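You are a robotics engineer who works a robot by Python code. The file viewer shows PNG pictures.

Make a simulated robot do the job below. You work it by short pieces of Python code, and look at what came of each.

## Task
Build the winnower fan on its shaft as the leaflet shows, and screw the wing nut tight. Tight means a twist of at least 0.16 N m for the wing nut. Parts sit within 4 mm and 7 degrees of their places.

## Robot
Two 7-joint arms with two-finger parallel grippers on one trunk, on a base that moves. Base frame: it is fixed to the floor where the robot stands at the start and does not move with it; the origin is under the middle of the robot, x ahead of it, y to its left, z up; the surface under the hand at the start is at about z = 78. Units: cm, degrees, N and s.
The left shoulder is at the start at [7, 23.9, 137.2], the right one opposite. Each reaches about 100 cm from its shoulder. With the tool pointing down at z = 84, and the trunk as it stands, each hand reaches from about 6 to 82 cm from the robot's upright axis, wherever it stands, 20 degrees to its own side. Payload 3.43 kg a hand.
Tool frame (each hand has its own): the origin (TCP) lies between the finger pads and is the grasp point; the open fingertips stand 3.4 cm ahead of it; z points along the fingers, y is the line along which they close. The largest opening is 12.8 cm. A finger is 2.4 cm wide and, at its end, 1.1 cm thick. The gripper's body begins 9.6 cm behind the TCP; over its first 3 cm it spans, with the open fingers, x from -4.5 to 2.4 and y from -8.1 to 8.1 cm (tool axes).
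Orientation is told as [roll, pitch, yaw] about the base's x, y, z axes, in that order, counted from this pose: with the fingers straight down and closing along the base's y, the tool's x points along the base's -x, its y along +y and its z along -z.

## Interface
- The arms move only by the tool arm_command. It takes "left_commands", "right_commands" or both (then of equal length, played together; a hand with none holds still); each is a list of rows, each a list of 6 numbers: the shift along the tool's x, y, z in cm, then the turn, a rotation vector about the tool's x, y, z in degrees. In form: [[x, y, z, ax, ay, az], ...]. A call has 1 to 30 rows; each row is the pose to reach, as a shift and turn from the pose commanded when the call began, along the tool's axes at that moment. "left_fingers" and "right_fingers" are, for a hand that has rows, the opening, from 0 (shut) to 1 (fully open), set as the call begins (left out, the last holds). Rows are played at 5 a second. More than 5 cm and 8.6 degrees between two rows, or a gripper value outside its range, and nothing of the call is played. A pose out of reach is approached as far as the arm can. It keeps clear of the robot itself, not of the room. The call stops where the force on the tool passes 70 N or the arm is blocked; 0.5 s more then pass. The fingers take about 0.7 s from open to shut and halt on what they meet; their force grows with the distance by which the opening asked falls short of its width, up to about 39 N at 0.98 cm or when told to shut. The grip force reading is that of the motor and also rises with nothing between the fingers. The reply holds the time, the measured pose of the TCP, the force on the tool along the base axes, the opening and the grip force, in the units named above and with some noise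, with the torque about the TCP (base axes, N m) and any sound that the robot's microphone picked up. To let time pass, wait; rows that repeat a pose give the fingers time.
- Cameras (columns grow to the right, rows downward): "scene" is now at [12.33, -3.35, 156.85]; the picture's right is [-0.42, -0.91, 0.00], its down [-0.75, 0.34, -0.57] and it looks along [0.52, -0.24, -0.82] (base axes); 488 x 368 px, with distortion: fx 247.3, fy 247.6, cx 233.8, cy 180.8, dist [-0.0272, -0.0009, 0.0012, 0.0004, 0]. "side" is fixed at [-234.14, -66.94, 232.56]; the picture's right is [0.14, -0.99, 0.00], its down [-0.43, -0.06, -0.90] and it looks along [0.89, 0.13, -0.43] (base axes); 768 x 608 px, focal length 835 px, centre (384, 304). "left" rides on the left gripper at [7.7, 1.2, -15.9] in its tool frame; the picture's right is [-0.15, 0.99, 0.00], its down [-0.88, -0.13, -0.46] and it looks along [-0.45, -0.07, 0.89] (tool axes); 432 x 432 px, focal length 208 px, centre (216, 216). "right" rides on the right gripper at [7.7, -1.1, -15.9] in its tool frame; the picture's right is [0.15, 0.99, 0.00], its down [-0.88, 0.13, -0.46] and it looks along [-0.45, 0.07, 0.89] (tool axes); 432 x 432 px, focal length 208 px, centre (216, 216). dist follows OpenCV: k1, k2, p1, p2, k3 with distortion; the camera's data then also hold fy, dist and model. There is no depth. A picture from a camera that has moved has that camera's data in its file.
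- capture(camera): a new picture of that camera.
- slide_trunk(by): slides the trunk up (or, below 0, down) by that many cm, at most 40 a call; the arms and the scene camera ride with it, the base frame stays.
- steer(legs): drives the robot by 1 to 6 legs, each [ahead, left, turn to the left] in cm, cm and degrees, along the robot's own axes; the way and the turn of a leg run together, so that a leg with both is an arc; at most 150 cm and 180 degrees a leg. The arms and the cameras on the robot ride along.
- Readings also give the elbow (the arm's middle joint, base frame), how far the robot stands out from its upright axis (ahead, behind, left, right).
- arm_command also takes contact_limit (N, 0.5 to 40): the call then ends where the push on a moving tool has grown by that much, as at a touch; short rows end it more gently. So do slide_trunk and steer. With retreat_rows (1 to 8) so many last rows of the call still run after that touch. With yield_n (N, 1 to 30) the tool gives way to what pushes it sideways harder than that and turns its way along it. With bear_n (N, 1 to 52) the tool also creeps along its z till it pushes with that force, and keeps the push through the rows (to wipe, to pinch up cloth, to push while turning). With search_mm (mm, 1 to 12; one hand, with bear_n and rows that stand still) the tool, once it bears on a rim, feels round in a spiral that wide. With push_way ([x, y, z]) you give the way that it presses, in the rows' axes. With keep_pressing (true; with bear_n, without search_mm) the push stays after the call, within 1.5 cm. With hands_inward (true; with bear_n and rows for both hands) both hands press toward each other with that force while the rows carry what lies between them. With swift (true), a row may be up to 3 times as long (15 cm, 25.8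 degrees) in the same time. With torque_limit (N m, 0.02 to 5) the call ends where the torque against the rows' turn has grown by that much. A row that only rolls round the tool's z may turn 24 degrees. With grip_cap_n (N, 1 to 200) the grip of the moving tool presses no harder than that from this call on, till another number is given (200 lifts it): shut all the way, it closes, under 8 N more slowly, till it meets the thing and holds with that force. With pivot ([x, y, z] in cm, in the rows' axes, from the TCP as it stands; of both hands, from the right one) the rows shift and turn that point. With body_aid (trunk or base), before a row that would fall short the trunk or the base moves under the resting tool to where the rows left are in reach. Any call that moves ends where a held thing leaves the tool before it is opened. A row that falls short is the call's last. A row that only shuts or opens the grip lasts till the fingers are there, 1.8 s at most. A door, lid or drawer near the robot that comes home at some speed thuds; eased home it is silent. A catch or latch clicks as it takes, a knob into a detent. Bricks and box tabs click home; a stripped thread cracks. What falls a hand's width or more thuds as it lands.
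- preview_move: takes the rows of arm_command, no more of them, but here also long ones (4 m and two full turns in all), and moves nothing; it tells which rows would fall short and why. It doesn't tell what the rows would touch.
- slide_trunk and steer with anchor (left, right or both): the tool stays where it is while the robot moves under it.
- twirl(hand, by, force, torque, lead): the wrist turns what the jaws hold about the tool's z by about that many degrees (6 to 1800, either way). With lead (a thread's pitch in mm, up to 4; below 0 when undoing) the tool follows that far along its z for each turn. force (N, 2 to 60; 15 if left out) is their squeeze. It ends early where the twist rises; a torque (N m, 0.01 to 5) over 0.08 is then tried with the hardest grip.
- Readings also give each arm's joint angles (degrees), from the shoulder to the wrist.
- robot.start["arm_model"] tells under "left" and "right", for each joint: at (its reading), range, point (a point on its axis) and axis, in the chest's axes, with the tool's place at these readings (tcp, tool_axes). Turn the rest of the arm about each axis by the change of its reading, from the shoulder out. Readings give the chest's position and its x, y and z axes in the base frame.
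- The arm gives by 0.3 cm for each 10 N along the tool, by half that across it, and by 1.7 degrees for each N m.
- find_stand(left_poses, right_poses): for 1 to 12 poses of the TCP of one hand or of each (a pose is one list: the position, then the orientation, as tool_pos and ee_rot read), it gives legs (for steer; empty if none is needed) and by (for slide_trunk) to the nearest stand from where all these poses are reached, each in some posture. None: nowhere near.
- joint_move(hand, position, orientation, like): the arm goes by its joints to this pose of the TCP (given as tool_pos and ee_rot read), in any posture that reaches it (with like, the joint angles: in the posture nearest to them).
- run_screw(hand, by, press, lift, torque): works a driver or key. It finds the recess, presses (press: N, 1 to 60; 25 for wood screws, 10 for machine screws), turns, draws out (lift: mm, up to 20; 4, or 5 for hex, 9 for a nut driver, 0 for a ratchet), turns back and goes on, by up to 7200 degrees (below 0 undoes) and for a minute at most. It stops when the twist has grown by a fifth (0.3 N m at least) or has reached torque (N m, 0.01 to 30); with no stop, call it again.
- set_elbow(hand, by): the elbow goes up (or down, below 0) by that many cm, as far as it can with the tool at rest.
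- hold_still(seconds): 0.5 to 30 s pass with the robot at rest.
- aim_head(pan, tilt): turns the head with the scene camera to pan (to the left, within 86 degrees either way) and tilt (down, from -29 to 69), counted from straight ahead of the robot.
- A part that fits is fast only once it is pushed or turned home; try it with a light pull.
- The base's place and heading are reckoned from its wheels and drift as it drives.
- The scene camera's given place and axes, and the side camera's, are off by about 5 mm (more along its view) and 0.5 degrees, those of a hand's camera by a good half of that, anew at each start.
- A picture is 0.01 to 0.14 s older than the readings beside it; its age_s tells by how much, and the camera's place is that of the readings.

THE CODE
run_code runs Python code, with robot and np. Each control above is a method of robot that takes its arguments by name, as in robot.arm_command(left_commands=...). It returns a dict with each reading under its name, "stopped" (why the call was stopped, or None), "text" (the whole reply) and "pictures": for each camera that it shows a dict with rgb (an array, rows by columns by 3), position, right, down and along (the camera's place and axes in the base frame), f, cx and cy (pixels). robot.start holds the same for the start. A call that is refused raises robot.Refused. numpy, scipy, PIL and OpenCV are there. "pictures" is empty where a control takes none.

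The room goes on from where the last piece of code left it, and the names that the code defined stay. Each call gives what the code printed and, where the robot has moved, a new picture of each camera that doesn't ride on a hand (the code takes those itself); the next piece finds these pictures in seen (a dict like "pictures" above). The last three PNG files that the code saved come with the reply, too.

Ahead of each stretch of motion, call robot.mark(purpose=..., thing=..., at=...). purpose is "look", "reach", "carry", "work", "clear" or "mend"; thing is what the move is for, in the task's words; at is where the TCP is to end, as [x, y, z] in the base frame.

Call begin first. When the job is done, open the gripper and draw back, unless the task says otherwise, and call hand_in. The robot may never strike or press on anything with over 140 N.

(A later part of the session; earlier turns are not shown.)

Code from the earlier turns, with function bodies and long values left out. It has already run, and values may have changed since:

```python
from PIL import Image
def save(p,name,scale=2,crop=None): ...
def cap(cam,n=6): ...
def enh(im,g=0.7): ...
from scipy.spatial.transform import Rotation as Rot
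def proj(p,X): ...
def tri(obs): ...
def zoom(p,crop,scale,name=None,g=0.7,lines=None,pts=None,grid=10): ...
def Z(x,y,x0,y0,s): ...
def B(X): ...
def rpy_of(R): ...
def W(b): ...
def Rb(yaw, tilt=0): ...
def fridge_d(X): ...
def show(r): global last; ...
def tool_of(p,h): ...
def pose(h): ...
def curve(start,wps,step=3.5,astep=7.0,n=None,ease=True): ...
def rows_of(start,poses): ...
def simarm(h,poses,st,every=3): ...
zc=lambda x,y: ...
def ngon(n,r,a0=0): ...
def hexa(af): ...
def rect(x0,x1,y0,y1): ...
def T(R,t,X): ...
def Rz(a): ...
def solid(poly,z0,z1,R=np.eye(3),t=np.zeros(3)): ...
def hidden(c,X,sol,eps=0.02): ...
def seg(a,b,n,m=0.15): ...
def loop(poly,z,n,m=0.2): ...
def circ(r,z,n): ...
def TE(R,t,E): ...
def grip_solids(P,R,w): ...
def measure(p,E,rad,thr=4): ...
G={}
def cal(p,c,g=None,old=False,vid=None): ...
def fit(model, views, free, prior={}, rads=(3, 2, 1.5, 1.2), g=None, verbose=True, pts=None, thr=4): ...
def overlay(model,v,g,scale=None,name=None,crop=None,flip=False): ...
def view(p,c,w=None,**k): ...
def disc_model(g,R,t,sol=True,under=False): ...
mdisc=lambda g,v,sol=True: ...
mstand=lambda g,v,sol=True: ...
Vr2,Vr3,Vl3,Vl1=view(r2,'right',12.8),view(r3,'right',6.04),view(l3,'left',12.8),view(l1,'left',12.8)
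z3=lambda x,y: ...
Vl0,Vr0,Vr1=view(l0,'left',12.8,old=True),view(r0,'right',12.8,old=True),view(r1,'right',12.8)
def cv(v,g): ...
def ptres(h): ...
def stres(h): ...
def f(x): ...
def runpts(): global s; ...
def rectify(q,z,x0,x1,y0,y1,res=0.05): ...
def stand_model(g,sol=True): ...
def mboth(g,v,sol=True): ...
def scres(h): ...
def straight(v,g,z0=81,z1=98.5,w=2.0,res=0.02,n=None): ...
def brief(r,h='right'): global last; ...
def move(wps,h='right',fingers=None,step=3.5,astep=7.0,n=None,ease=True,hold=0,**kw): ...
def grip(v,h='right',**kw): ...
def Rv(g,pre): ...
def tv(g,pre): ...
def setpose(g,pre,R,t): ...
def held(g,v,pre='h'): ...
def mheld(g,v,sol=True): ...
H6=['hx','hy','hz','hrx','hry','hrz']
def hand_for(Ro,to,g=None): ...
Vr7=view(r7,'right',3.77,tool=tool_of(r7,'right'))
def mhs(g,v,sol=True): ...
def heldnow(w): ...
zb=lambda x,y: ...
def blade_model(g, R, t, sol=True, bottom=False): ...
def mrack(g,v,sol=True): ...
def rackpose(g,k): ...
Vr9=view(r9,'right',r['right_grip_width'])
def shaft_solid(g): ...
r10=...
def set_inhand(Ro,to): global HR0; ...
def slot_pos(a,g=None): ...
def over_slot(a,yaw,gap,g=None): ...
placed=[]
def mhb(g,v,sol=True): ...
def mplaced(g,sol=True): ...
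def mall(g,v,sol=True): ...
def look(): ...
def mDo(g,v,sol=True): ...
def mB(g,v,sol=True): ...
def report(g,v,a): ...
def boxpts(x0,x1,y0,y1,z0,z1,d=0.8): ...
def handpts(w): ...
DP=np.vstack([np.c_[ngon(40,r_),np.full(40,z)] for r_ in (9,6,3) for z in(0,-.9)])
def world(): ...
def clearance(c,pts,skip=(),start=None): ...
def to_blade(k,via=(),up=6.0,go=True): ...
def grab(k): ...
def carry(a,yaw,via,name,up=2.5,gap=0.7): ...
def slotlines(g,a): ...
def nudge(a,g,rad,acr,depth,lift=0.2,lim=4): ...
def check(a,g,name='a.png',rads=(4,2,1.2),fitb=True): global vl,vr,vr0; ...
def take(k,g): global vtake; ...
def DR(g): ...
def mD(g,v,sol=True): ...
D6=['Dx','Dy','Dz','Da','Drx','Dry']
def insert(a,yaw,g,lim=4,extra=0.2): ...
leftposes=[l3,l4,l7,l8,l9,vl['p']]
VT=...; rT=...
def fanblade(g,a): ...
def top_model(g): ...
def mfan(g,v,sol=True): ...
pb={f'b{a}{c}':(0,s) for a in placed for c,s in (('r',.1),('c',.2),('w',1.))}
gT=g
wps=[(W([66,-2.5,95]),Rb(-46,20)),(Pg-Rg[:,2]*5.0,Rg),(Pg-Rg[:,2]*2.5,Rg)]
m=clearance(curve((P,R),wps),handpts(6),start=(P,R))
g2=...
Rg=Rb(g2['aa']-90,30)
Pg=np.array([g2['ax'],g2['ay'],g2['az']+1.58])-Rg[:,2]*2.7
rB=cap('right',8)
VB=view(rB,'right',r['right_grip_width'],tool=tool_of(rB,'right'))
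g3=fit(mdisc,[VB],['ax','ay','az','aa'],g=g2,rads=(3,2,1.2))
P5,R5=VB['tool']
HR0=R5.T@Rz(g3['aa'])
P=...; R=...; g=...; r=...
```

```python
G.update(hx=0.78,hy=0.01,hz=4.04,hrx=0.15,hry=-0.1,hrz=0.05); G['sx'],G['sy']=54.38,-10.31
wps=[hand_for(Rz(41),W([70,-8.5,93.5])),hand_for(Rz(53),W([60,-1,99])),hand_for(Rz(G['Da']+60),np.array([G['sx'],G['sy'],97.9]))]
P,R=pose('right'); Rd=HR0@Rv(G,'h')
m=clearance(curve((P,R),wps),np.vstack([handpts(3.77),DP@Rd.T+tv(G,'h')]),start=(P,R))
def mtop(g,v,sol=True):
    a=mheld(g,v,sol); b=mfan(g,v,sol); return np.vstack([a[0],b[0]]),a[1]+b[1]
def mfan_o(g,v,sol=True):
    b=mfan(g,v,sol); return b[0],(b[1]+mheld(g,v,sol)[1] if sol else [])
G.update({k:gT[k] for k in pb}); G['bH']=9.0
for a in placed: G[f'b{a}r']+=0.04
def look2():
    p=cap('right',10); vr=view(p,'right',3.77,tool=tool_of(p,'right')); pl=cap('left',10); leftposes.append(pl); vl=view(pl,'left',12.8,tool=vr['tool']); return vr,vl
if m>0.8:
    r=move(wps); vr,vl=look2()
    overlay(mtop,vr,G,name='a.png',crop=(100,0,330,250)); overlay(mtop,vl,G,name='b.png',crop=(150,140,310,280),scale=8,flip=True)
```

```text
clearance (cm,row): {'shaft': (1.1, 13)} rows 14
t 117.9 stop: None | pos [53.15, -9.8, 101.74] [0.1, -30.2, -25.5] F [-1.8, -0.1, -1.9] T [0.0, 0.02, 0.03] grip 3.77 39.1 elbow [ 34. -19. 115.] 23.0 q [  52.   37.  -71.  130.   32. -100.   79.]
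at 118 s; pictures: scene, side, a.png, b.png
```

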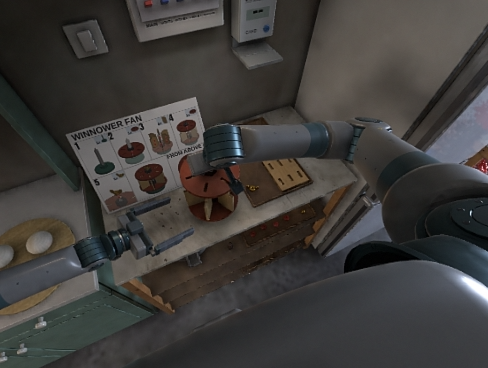

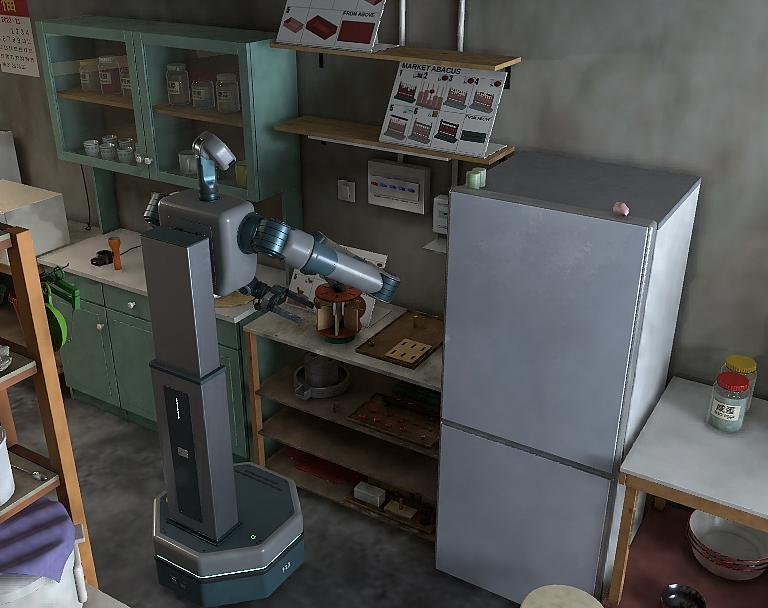

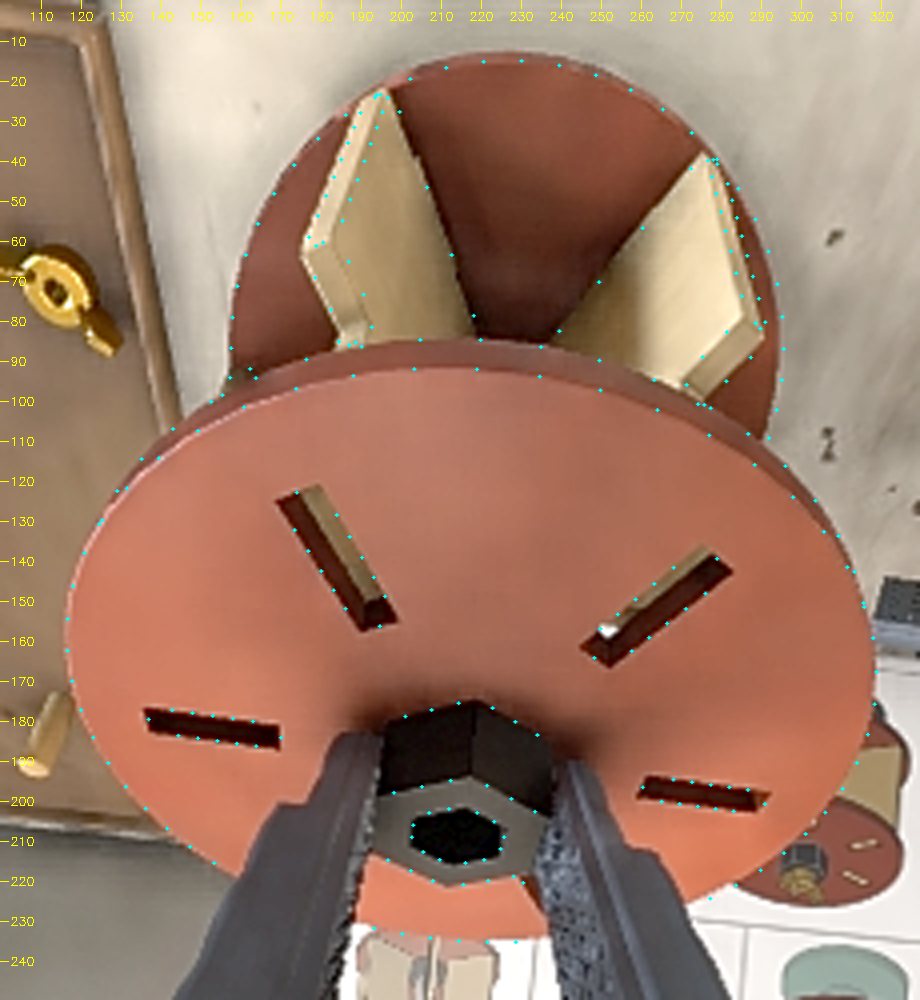

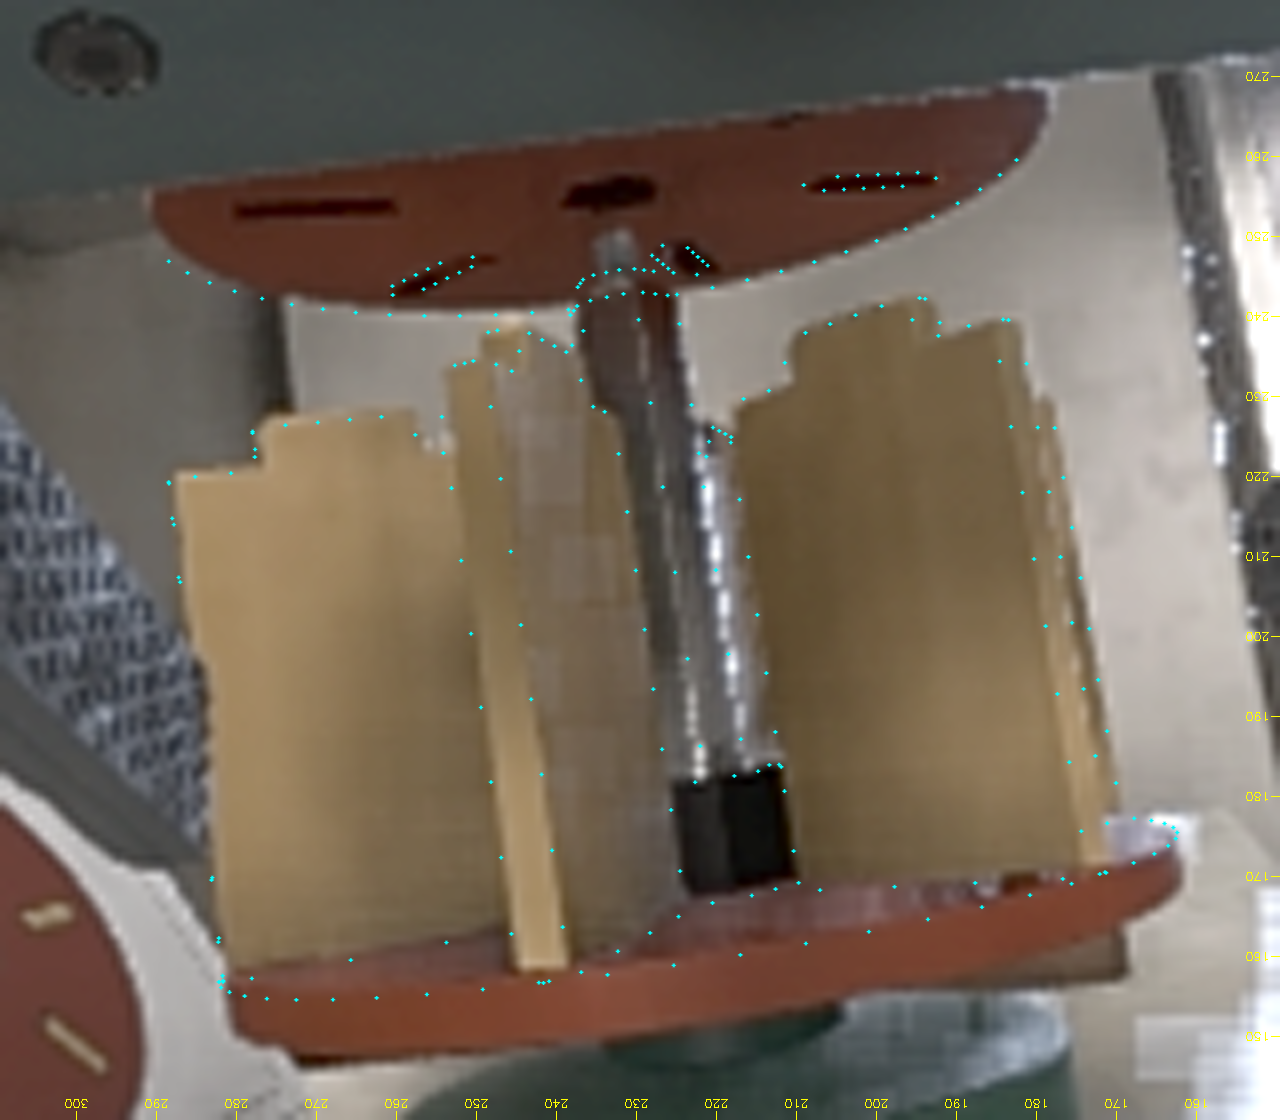

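```python
def mfan(g,v,sol=True):
    L=[blade_model(g,*fanblade(g,a),sol) for a in placed]; E,S=disc_model(g,DR(g),np.array([g['Dx'],g['Dy'],g['Dz']]),sol,under=True)
    c=np.array([g['Dx'],g['Dy'],0])
    S2=[solid(hexa(g['xA']),g['cz'],g['xt'],Rz(g['xa']),c),solid(ngon(12,g['stR']),g['xt'],g['stz'],np.eye(3),c)] if sol else []
    return np.vstack([x[0] for x in L]+[E[:96],E[180:240]]),sum([x[1] for x in L],[])+S+S2
def rel_top(g,v):
    Rd,td=held(g,v); e=Rot.from_matrix(DR(g).T@Rd).as_euler('xyz',degrees=True); e[2]=(e[2]+30)%60-30
    d=td-np.array([g['Dx'],g['Dy'],g['Dz']]); print('top disc rel. fan: xy',d[:2],'gap to tab tops',round(d[2]-g['dT']-g['bH']-g['tH'],2),'angles',e)
g=fit(mfan_o,[vr],['Dx','Dy','Dz','Da'],prior=dict(Dz=.2),rads=(3,2,1.2)); rel_top(g,vr)
g6=fit(mfan_o,[vr],D6,g=g,prior=dict(Dz=.2,Drx=.3,Dry=.3),rads=(2,1.2)); rel_top(g6,vr)
gh=fit(mheld,[vr],H6,rads=(2,1.2))
overlay(mtop,vr,g,name='a.png',crop=(140,0,310,130))
def leftavg(p):
    q=dict(p)
    for k in('position','right','down','along'): q[k]=np.mean([x[k] for x in leftposes],0)
    return q
def leftfit(vl,g0):
    v=dict(vl,p=leftavg(vl['p']))
    gl=fit(mfan_o,[v],['Dx','Dy','Dz','Da'],g=g0,prior=dict(Dx=.1,Dy=.1,Dz=.2,Da=.3),rads=(2.5,1.5,1.2))
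    Rd,td=held(g0,v); gl.update(Tx=td[0],Ty=td[1],Tz=td[2],Ta=Rot.from_matrix(Rd).as_euler('xyz',degrees=True)[2],Trx=0.,Try=0.)
    def mT(g,v,sol=True):
        E,S=disc_model(g,Rot.from_rotvec([g['Trx'],g['Try'],0],degrees=True).as_matrix()@Rz(g['Ta']),np.array([g['Tx'],g['Ty'],g['Tz']]),sol,under=True)
        return E,(S+mfan(g,v)[1] if sol else [])
    gl=fit(mT,[v],['Tx','Ty','Tz','Ta','Trx','Try'],g=gl,prior=dict(Tx=.2,Ty=.2,Ta=1,Trx=.5,Try=.5),rads=(2.5,1.5,1.2))
    d=np.array([gl['Tx']-gl['Dx'],gl['Ty']-gl['Dy']]); print('left cam: xy',d,'sideways',d@np.array([0.985,-0.17]),'dz',gl['Tz']-gl['Dz'],'angle',(gl['Ta']-gl['Da']+30)%60-30)
    overlay(lambda g,v,sol=True:(np.vstack([mT(g,v)[0],mfan(g,v)[0]]),mT(g,v)[1]),v,gl,name='b.png',crop=(150,190,310,280),scale=8,flip=True)
    return gl
gl=leftfit(vl,G)
```

```text
Dx=54.38(0.01) Dy=-10.43(0.01) Dz=82.80(0.03) Da=4.75(0.10)
n,med px [(108, 0.23)]
top disc rel. fan: xy [ 0.02 -0.07] gap to tab tops 4.27 angles [-0.    0.05 -0.14]
Dx=54.38(0.01) Dy=-10.43(0.01) Dz=82.80(0.03) Da=4.76(0.10) Drx=-0.06(0.27) Dry=0.10(0.26)
n,med px [(108, 0.22)]
top disc rel. fan: xy [ 0.02 -0.07] gap to tab tops 4.27 angles [-0.07 -0.05 -0.15]
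hx=0.80(0.00) hy=-0.02(0.00) hz=4.02(0.01) hrx=0.44(0.08) hry=0.41(0.07) hrz=-0.30(0.07)
n,med px [(147, 0.12)]
Dx=54.33(0.01) Dy=-10.46(0.02) Dz=82.78(0.01) Da=4.52(0.09)
n,med px [(196, 0.23)]
Tx=54.15(0.05) Ty=-10.83(0.11) Tz=97.85(0.04) Ta=64.18(0.56) Trx=-0.36(0.20) Try=-0.28(0.19)
n,med px [(60, 0.09)]
left cam: xy [-0.19 -0.36] sideways -0.12111190232159448 dz 15.068903700677438 angle -0.34773093283101275
at 118 s; pictures: a.png, b.png
```

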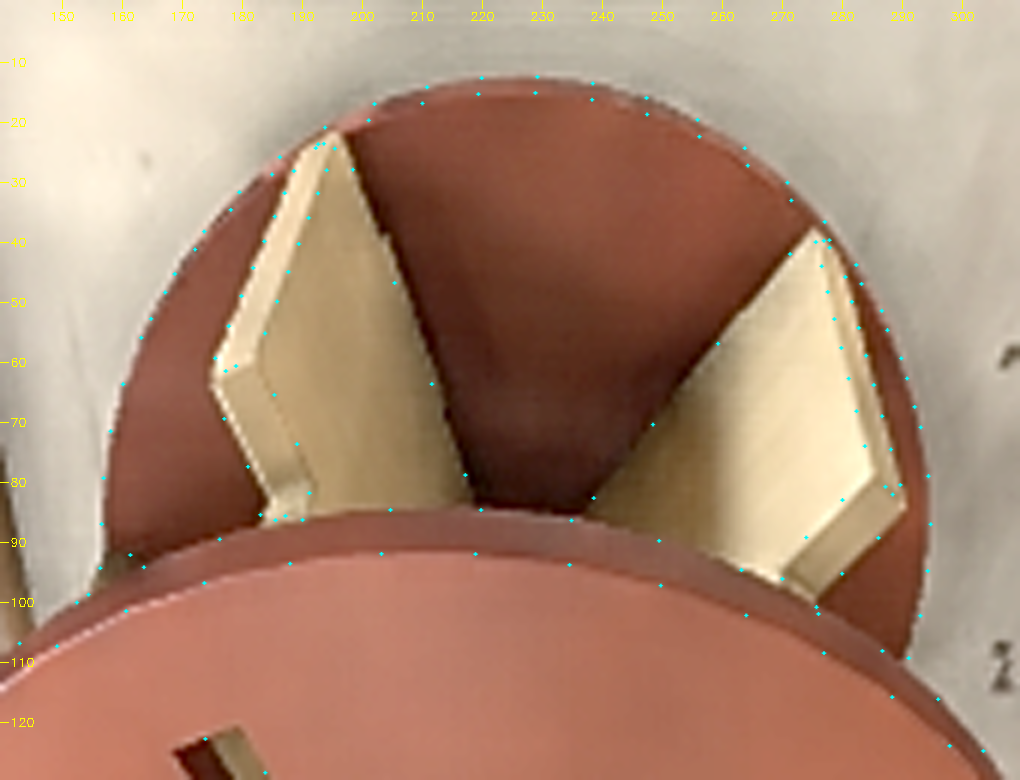

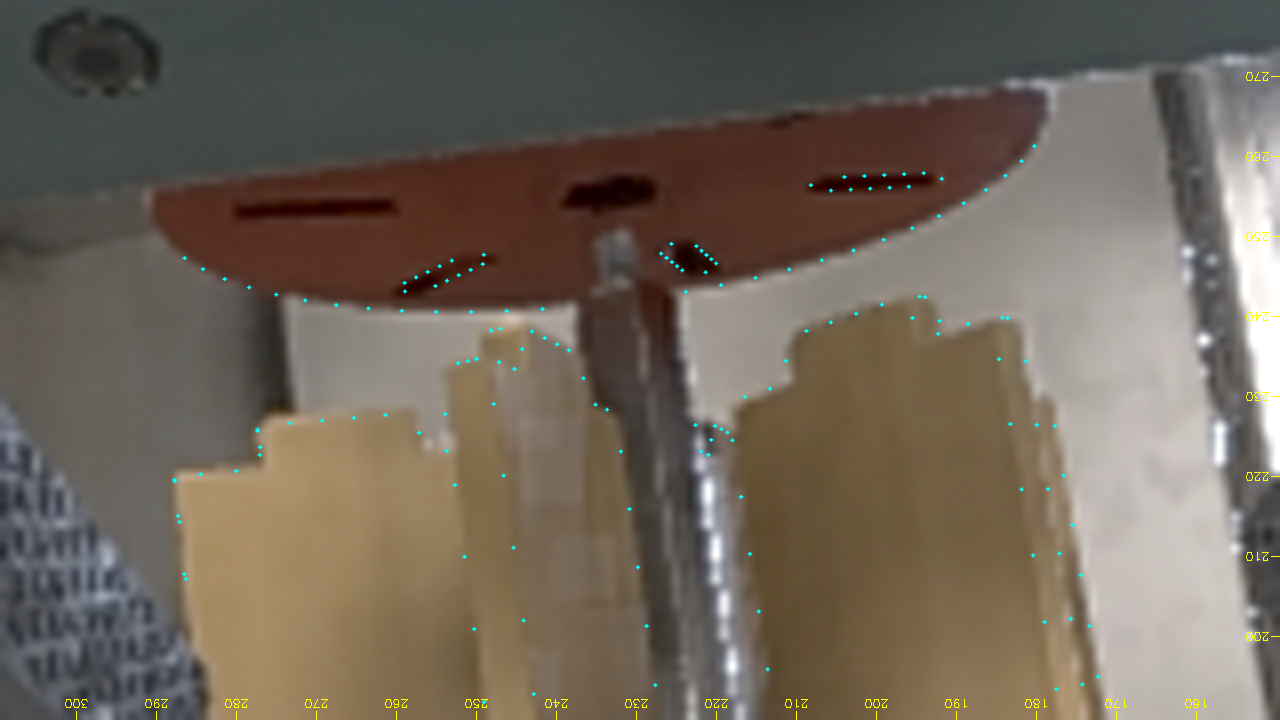

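```python
def top_at(g,gap,da=0.,dxy=(0,0)):
    return hand_for(Rz(g['Da']+60+da),np.array([g['Dx']+dxy[0],g['Dy']+dxy[1],g['Dz']+g['dT']+g['bH']+g['tH']+gap]),g)
r=move([top_at(g,3.2,0.12,(0.04,0)),top_at(g,0.35,0.12,(0.04,0))],step=1.0,contact_limit=5)
vr,vl=look2()
g=fit(mfan_o,[vr],['Dx','Dy','Dz','Da'],g=g,prior=dict(Dz=.2),rads=(3,2,1.2)); rel_top(g,vr)
overlay(mtop,vr,g,name='a.png',crop=(110,10,325,240)); gl=leftfit(vl,G)
zoom(dict(vl['p'],rgb=vl['p']['rgb']),(165,205,300,270),10,g=0.5); Image.fromarray(np.ascontiguousarray(zoom(vl['p'],(165,205,300,270),10,g=0.5)[::-1,::-1])).save('c.png')
```

```text
t 120.0 stop: None | pos [53.23, -9.77, 98.0] [0.1, -30.3, -25.5] F [1.3, 1.3, -1.3] T [0.03, -0.03, -0.05] grip 3.77 39.1 elbow [ 33. -19. 114.] 23.0 q [ 48.  37. -73. 127.  27. -96.  79.]
Dx=54.43(0.01) Dy=-10.41(0.01) Dz=82.74(0.03) Da=4.78(0.10)
n,med px [(92, 0.2)]
top disc rel. fan: xy [0.08 0.01] gap to tab tops 0.47 angles [-0.17 -0.01 -0.06]
Dx=54.34(0.01) Dy=-10.38(0.02) Dz=82.79(0.01) Da=4.52(0.08)
n,med px [(189, 0.24)]
Tx=54.40(0.03) Ty=-10.47(0.07) Tz=93.82(0.02) Ta=65.31(0.32) Trx=0.82(0.13) Try=-0.03(0.10)
n,med px [(95, 0.16)]
left cam: xy [ 0.06 -0.09] sideways 0.07536479023578754 dz 11.026328014496826 angle 0.7897906852051477
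at 120 s; pictures: scene, side, a.png, b.png, c.png
```

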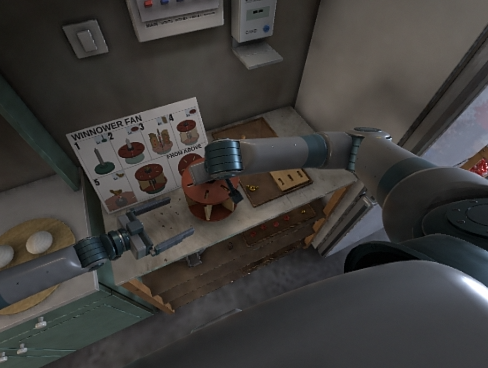

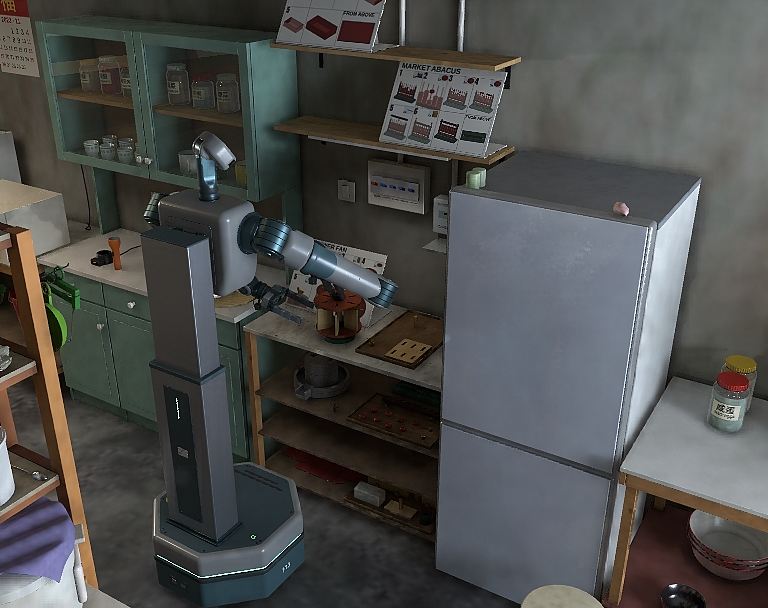

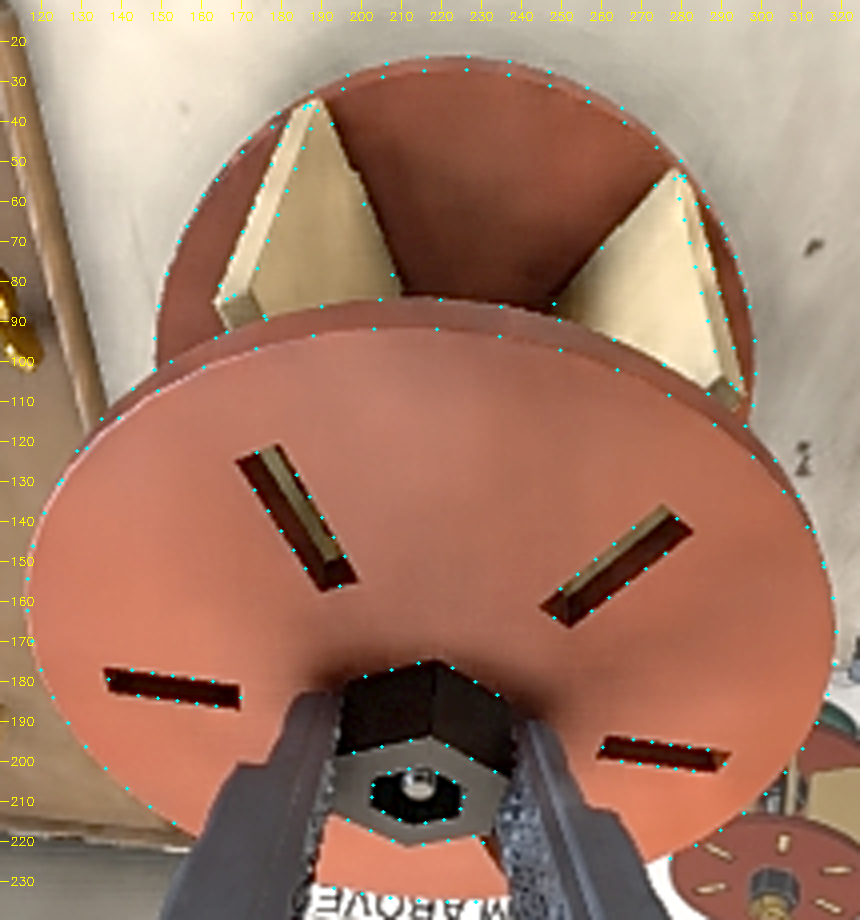

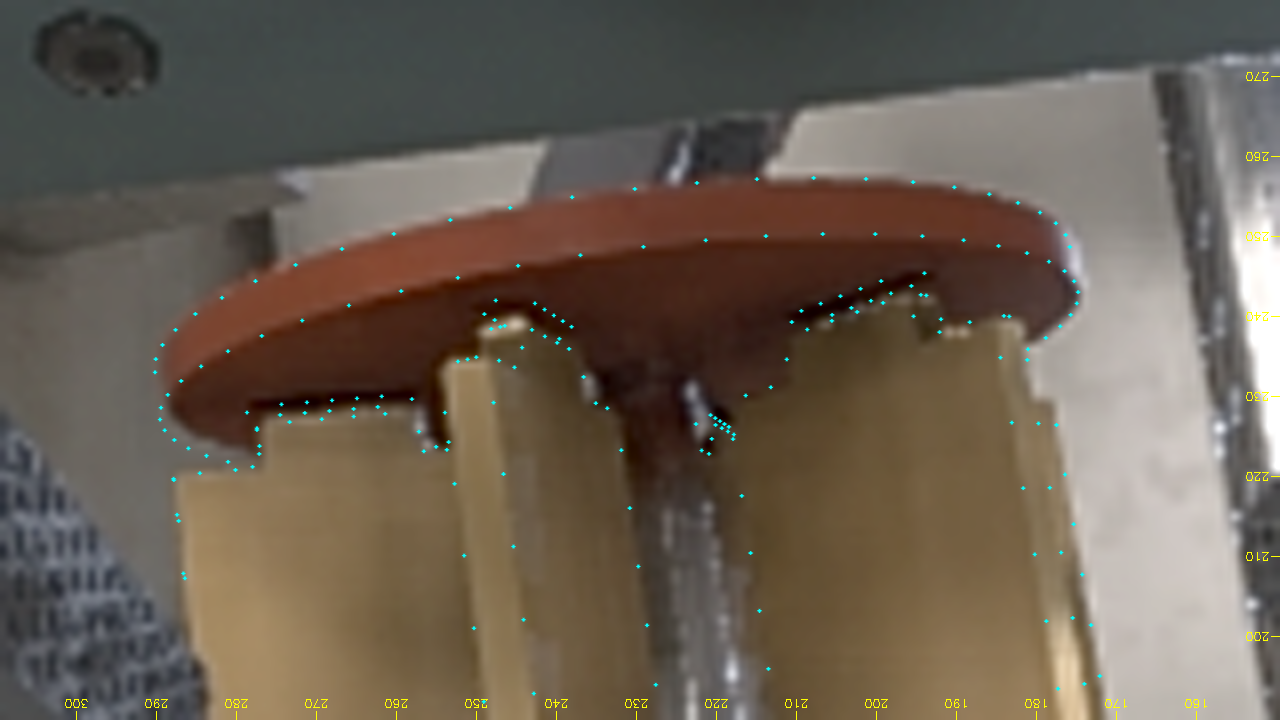

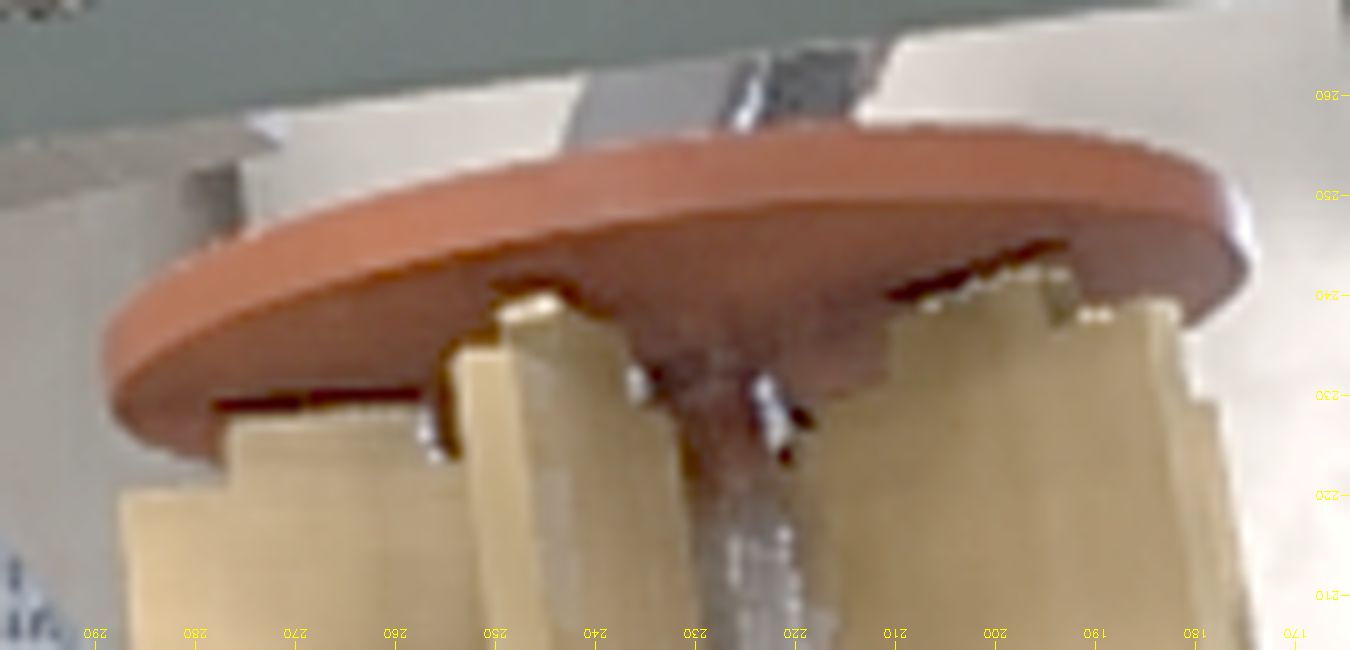

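```python
w=[top_at(g,gap,-0.15,(0.02,0.0)) for gap in (0.35,0.1,-0.2,-0.6,-1.05)]
r=brief(robot.arm_command(right_commands=rows_of(pose('right'),w),contact_limit=7))
vr,vl=look2()
g=fit(mfan_o,[vr],['Dx','Dy','Dz','Da'],g=g,prior=dict(Dz=.2),rads=(3,2,1.2)); rel_top(g,vr)
overlay(mtop,vr,g,name='a.png',crop=(110,10,325,240))
Image.fromarray(np.ascontiguousarray(zoom(vl['p'],(155,140,300,270),8,g=0.5)[::-1,::-1])).save('c.png')
```

```text
t 121.9 stop: stopped in row 5 (right hand): the force on the tool changed by as much as was asked; the commanded pose now lies on the row's line, as far along as the tool got | pos [53.25, -9.7, 96.74] [0.2, -30.0, -25.4] F [2.5, 0.5, -2.5] T [0.07, 0.01, 0.0] grip 3.77 38.9 elbow [ 33. -20. 114.] 23.0 q [ 48.  37. -74. 126.  26. -94.  79.]
   > stopped in row 5 (right hand): the force on the tool changed by as much as was asked; the commanded pose now lies on the row's line, as far along as the tool got
Dx=54.29(0.01) Dy=-10.26(0.01) Dz=82.93(0.04) Da=4.71(0.11)
n,med px [(85, 0.2)]
top disc rel. fan: xy [0.07 0.04] gap to tab tops -0.79 angles [-0.05  0.02 -0.04]
at 122 s; pictures: scene, side, a.png, c.png
```

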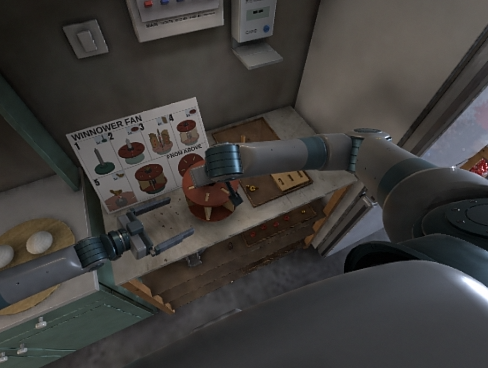

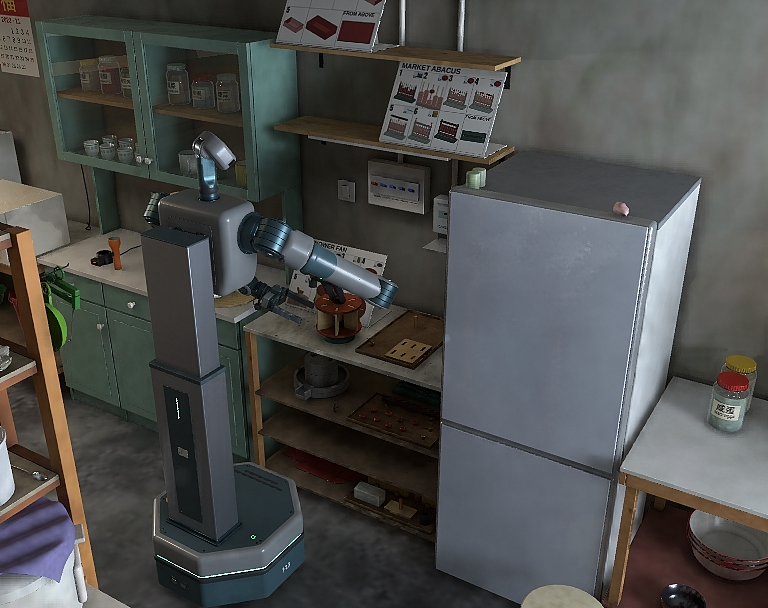

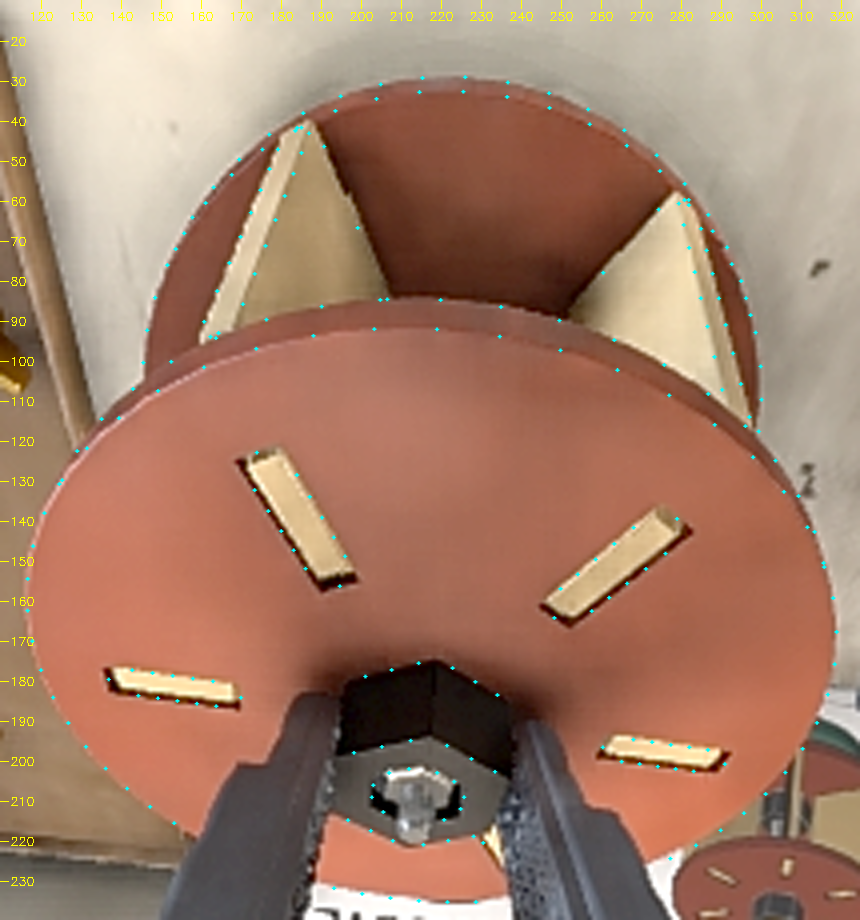

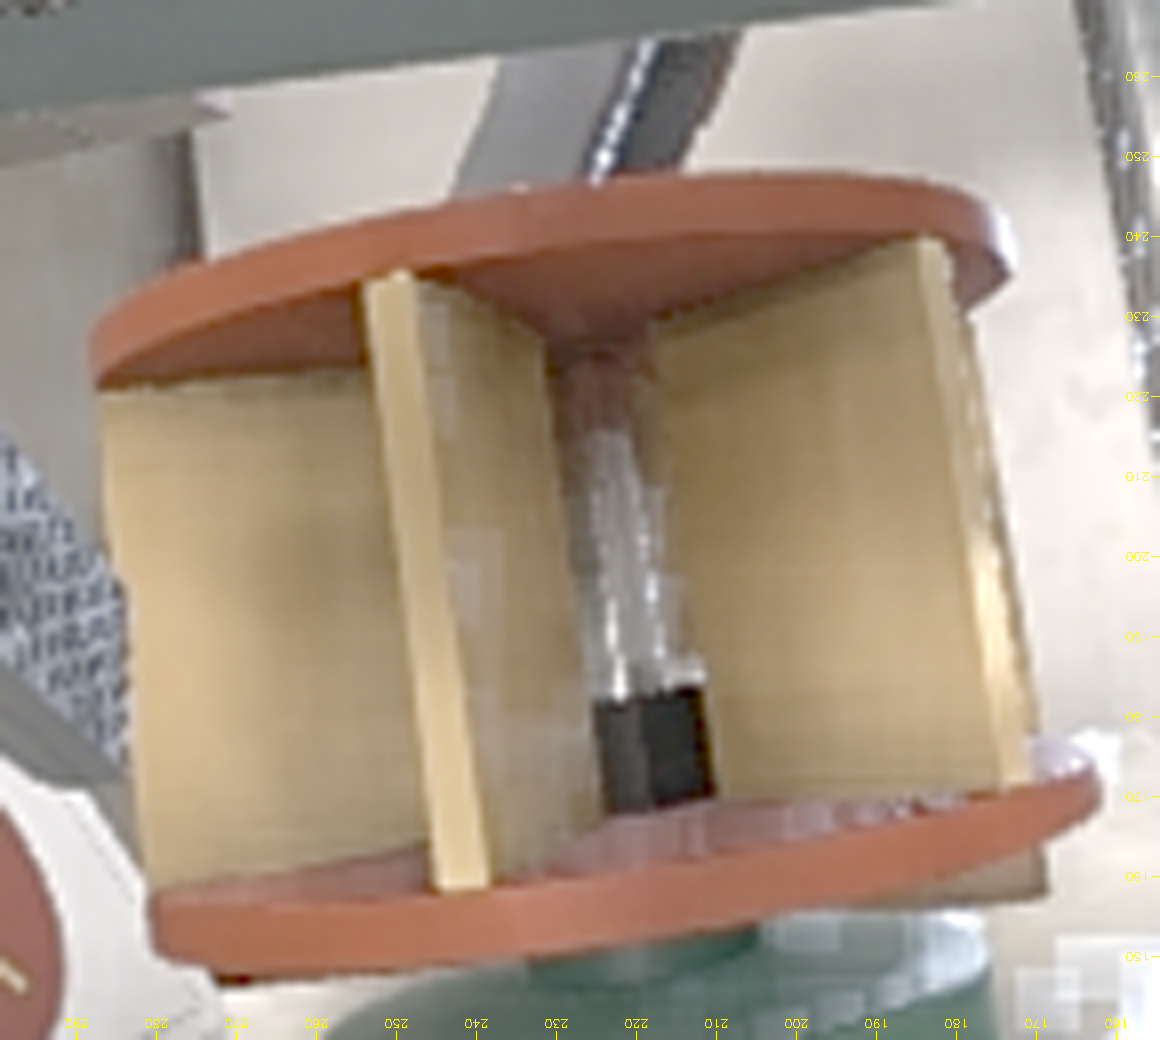

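```python
nv_=[('r2',Vr2),('r7',Vr7),('r9',Vr9),('r10',view(r10,'right')),('rT',VT),('l0',Vl0),('l1',Vl1),('l3',Vl3)]
Nc=np.array([47.5,-24.2,79.8]); ims=[]; crops={}
for n,v in nv_:
    q=cv(v,G); uv=proj(q,Nc)[0]; c=(int(uv[0])-22,int(uv[1])-22,int(uv[0])+22,int(uv[1])+22); crops[n]=c; print(n,c,np.linalg.norm(q['position']-Nc).round(1),B(q['position']))
    ims.append(zoom(q,c,8,grid=10))
Image.fromarray(np.vstack([np.hstack(ims[:4]),np.hstack(ims[4:])])).save('a.png')
```

```text
r2 (211, 52, 255, 96) 36.6 [ 45.41  -1.65 115.57]
r7 (90, 47, 134, 91) 37.4 [ 38.49  12.09 110.92]
r9 (263, 168, 307, 212) 35.0 [ 43.92 -15.42 110.96]
r10 (278, 188, 322, 232) 28.5 [ 43.98 -15.04 103.67]
rT (148, 69, 192, 113) 35.8 [ 53.45   4.29 114.92]
l0 (68, 64, 112, 108) 49.0 [ 50.54  19.74 123.3 ]
l1 (54, 115, 98, 159) 51.7 [ 52.43  25.18 123.36]
l3 (179, 142, 223, 186) 48.4 [45.61 44.75 86.09]
at 122 s; pictures: a.png
```

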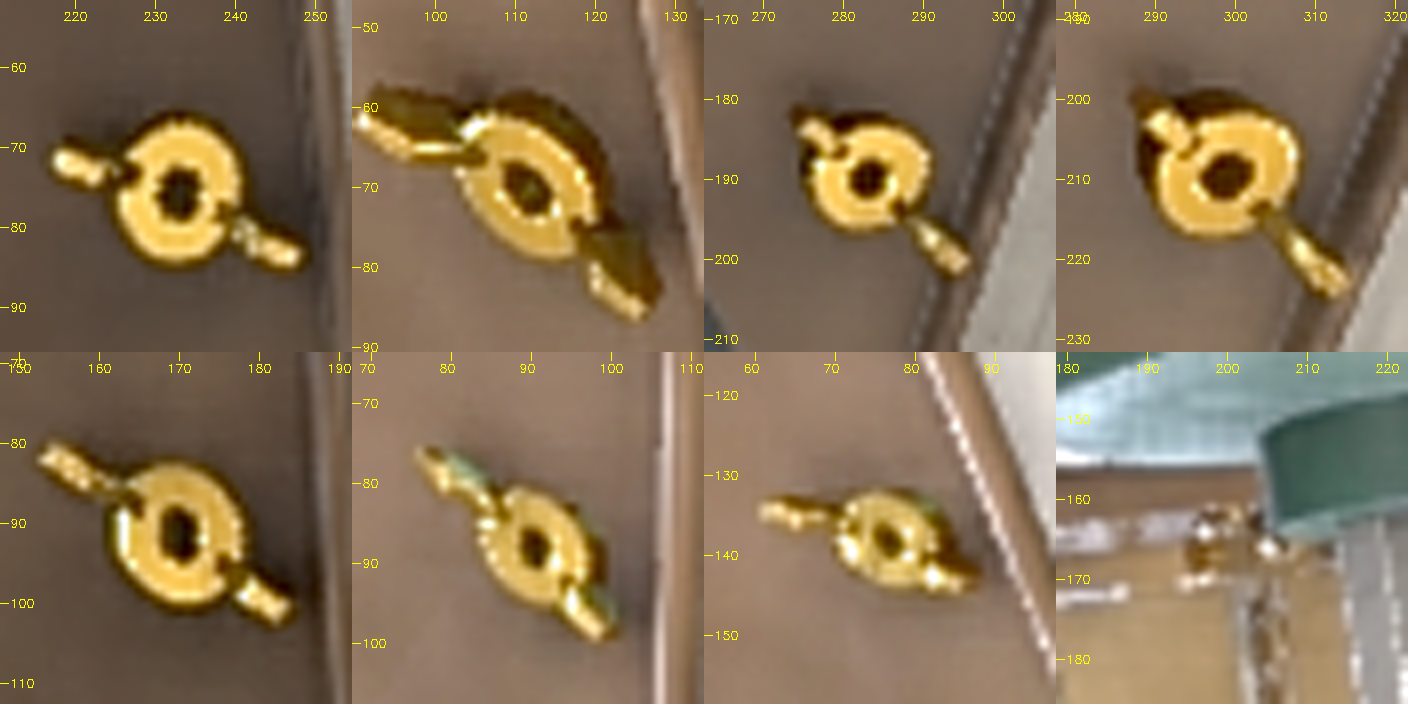

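```python
def nz(i,x,y): 
    c=crops[nv_[i][0]]; return (cv(nv_[i][1],G),Z(x-352*(i%4),y-352*(i//4),c[0],c[1],8))
hole=[nz(0,180,193),nz(1,529,190),nz(2,869,179),nz(3,1228,176),nz(4,180,535),nz(5,536,547),nz(6,888,541)]
X,e=tri(hole); print('hole',X,e); Nh=X
w1=[nz(0,58,159),nz(1,361,120),nz(2,803,123),nz(3,1155,115),nz(4,45,456),nz(5,421,453),nz(6,762,510)]
w2=[nz(0,299,258),nz(1,640,313),nz(2,963,269),nz(3,1341,290),nz(4,288,611),nz(5,603,635),nz(6,955,581)]
A,e=tri(w1); print(A,e); Bp,e=tri(w2); print(Bp,e); d=Bp-A; print(np.linalg.norm(d),np.degrees(np.arctan2(d[1],d[0])),(A+Bp)/2)
def mnut(g,v,sol=True):
    R=Rz(g['na']); t=np.array([g['nx'],g['ny'],g['nz']]); a=np.radians(np.r_[np.arange(30,151,12),np.arange(210,331,12)])
    def c_(r,z): return np.stack([r*np.cos(a),r*np.sin(a),z+0*a,-np.sin(a),np.cos(a),0*a],1)
    E=np.vstack([c_(g['nR'],0),c_(g['nRb'],-g['nH']),circ(g['nh'],0,10)])
    S=[solid(ngon(24,min(g['nR'],g['nRb'])),-g['nH'],0,R,t),solid(rect(1,2.7,-.25,.25),-.3,1.3,R,t),solid(rect(-2.7,-1,-.25,.25),-.3,1.3,R,t)] if sol else []
    return TE(R,t,E),S
G.update(nx=Nh[0],ny=Nh[1],nz=Nh[2],na=np.degrees(np.arctan2(d[1],d[0])),nR=1.3,nRb=1.35,nH=1.1,nh=0.42)
vv=[dict(v,id=f'n{i}') for i,(n,v) in enumerate(nv_[:5])]
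for i in range(5):
    for j in (0,1): G[f'n{i}_{j}']=0.
pn={f'n{i}_{j}':(0,.12) for i in range(5) for j in (0,1)}
g=fit(mnut,vv,['nx','ny','nz','nR','nRb','nH','nh']+list(pn),prior=pn,rads=(2,1.5,1.2)); gN=g
Image.fromarray(np.hstack([overlay(mnut,v,g,crop=crops[n],scale=7) for v,(n,_) in zip(vv,nv_)][1:])).save('a.png')
zoom(vr['p'],(195,190,235,230),20,'b.png',g=0.5);
```

```text
hole [ 47.54 -24.37  79.59] [array([-0.6, -0.1]), array([ 0.2, -0.7]), array([1. , 0.2]), array([-0.6,  0.4]), array([0. , 0.5]), array([-0.5, -0.6]), array([0.4, 0.2])]
[ 45.67 -25.69  80.6 ] [array([-0.5, -0.1]), array([ 0.3, -0.9]), array([1. , 0.3]), array([-1. ,  0.5]), array([0.4, 0.4]), array([-1.2, -0.8]), array([0.6, 0. ])]
[ 49.43 -23.07  80.68] [array([-0.7, -0.3]), array([ 0.6, -0.7]), array([1. , 0.1]), array([-0. ,  0.5]), array([-0.6,  0.7]), array([-0.7, -1.1]), array([0.9, 0.6])]
4.581639802834011 34.962448129439125 [ 47.55 -24.38  80.64]
nx=47.51(0.06) ny=-24.39(0.05) nz=79.64(0.14) nR=1.07(0.01) nRb=1.05(0.01) nH=1.13(0.04) nh=0.41(0.01)
n,med px [(43, 0.18), (42, 0.11), (44, 0.17), (43, 0.16), (44, 0.2)]
at 122 s; pictures: a.png, b.png
```

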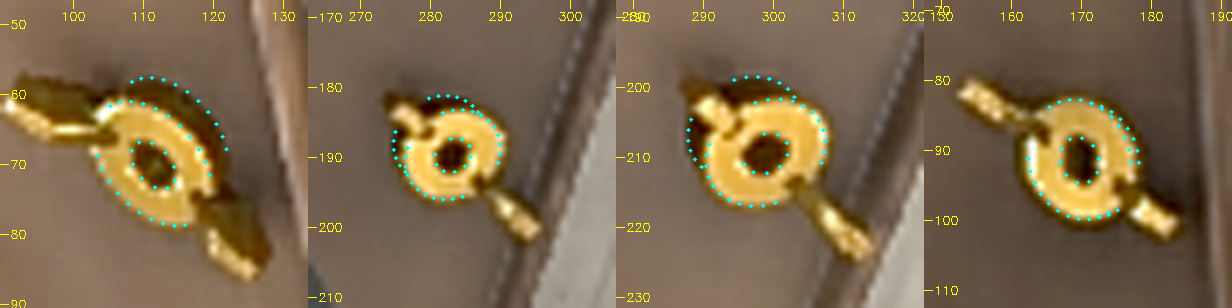

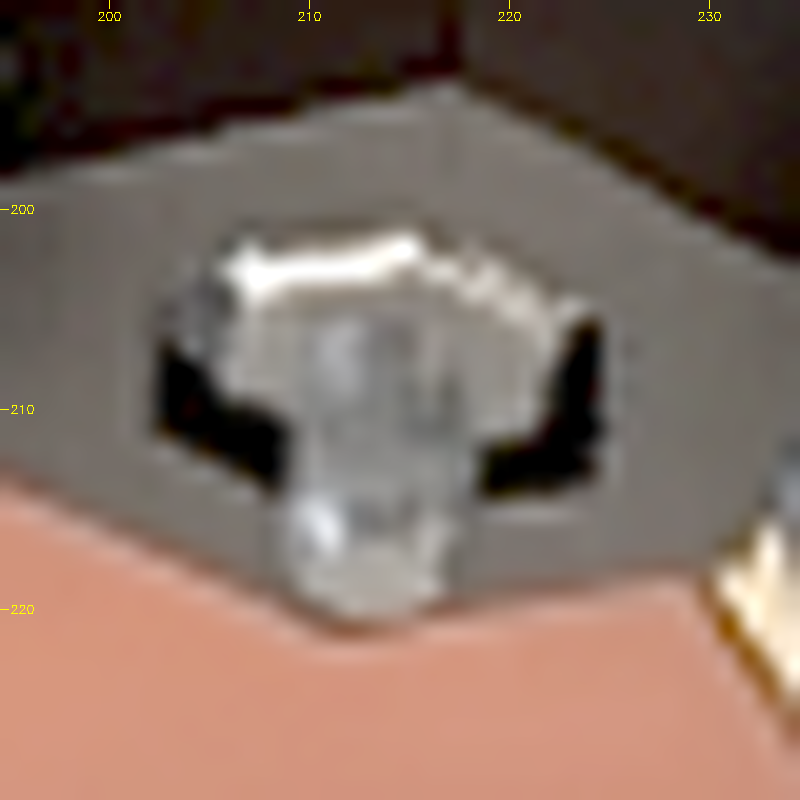

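```python
G.update({k:gN[k] for k in('nx','ny','nz','nR','nRb','nH','nh')})
G['Tz']=G['Dz']+G['bH']+G['dT']
_w=world
def world():
    o=_w(); o.pop('nut'); o['top']=disc_model(G,Rz(G['Da']),np.array([G['Dx'],G['Dy'],G['Tz']]))[1]; return o
P,R=pose('right')
robot.mark(purpose='clear',thing='second disc',at=list(P-R[:,2]*6))
r=grip(0.42)
Nxy=np.array([G['nx'],G['ny'],0])
wps=[(P-R[:,2]*5.5,R),(W([50.5,4,101]),Rb(8,16)),(Nxy+[0,0,94],Rb(42,2)),(Nxy+[0,0,86],Rb(50))]
P,R=pose('right'); m=clearance(curve((P,R),wps),handpts(5.4),start=(P,R))
if m>0.1:
    robot.mark(purpose='reach',thing='wing nut',at=list(Nxy+[0,0,82.2]))
    r=move(wps); rN=cap('right',12); VN=view(rN,'right',5.4); save(enh(rN['rgb']),'a.png',2.5)
    g=fit(mnut,[VN],['nx','ny','nz'],prior=dict(nz=.1),rads=(3,2,1.2)); overlay(mnut,VN,g,name='b.png',crop=(170,130,270,220))
```

```text
t 122.4 stop: None | pos [53.16, -9.69, 96.72] [0.2, -30.0, -25.5] F [-0.4, -0.8, -0.4] T [0.0, 0.0, -0.01] grip 5.41 0.0 elbow [ 32. -20. 114.] 23.0 q [ 48.  37. -74. 126.  27. -94.  79.]
   > left_mean force: [0.04, -0.04, -0.16]
   > right_mean force: [0.81, -0.01, -1.1]
clearance (cm,row): {'shaft': (1.5, 1), 'slot240': (1.1, 0), 'slot300': (2.4, 0), 'slot0': (2.4, 0), 'slot60': (1.2, 0), 'slot120': (1.9, 0), 'slot180': (1.9, 0), 'top': (0.6, 0)} rows 18
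t 126.8 stop: None | pos [47.25, -24.28, 85.92] [0.3, -0.2, 50.1] F [0.2, -0.1, 0.1] T [-0.03, 0.0, -0.01] grip 5.41 0.0 elbow [ 31. -27. 120.] 16.0 q [ 55.  48. -83.  98.  64. -74. -22.]
nx=47.82(0.02) ny=-24.51(0.03) nz=79.66(0.09)
n,med px [(42, 0.27)]
at 127 s; pictures: scene, side, a.png, b.png
```

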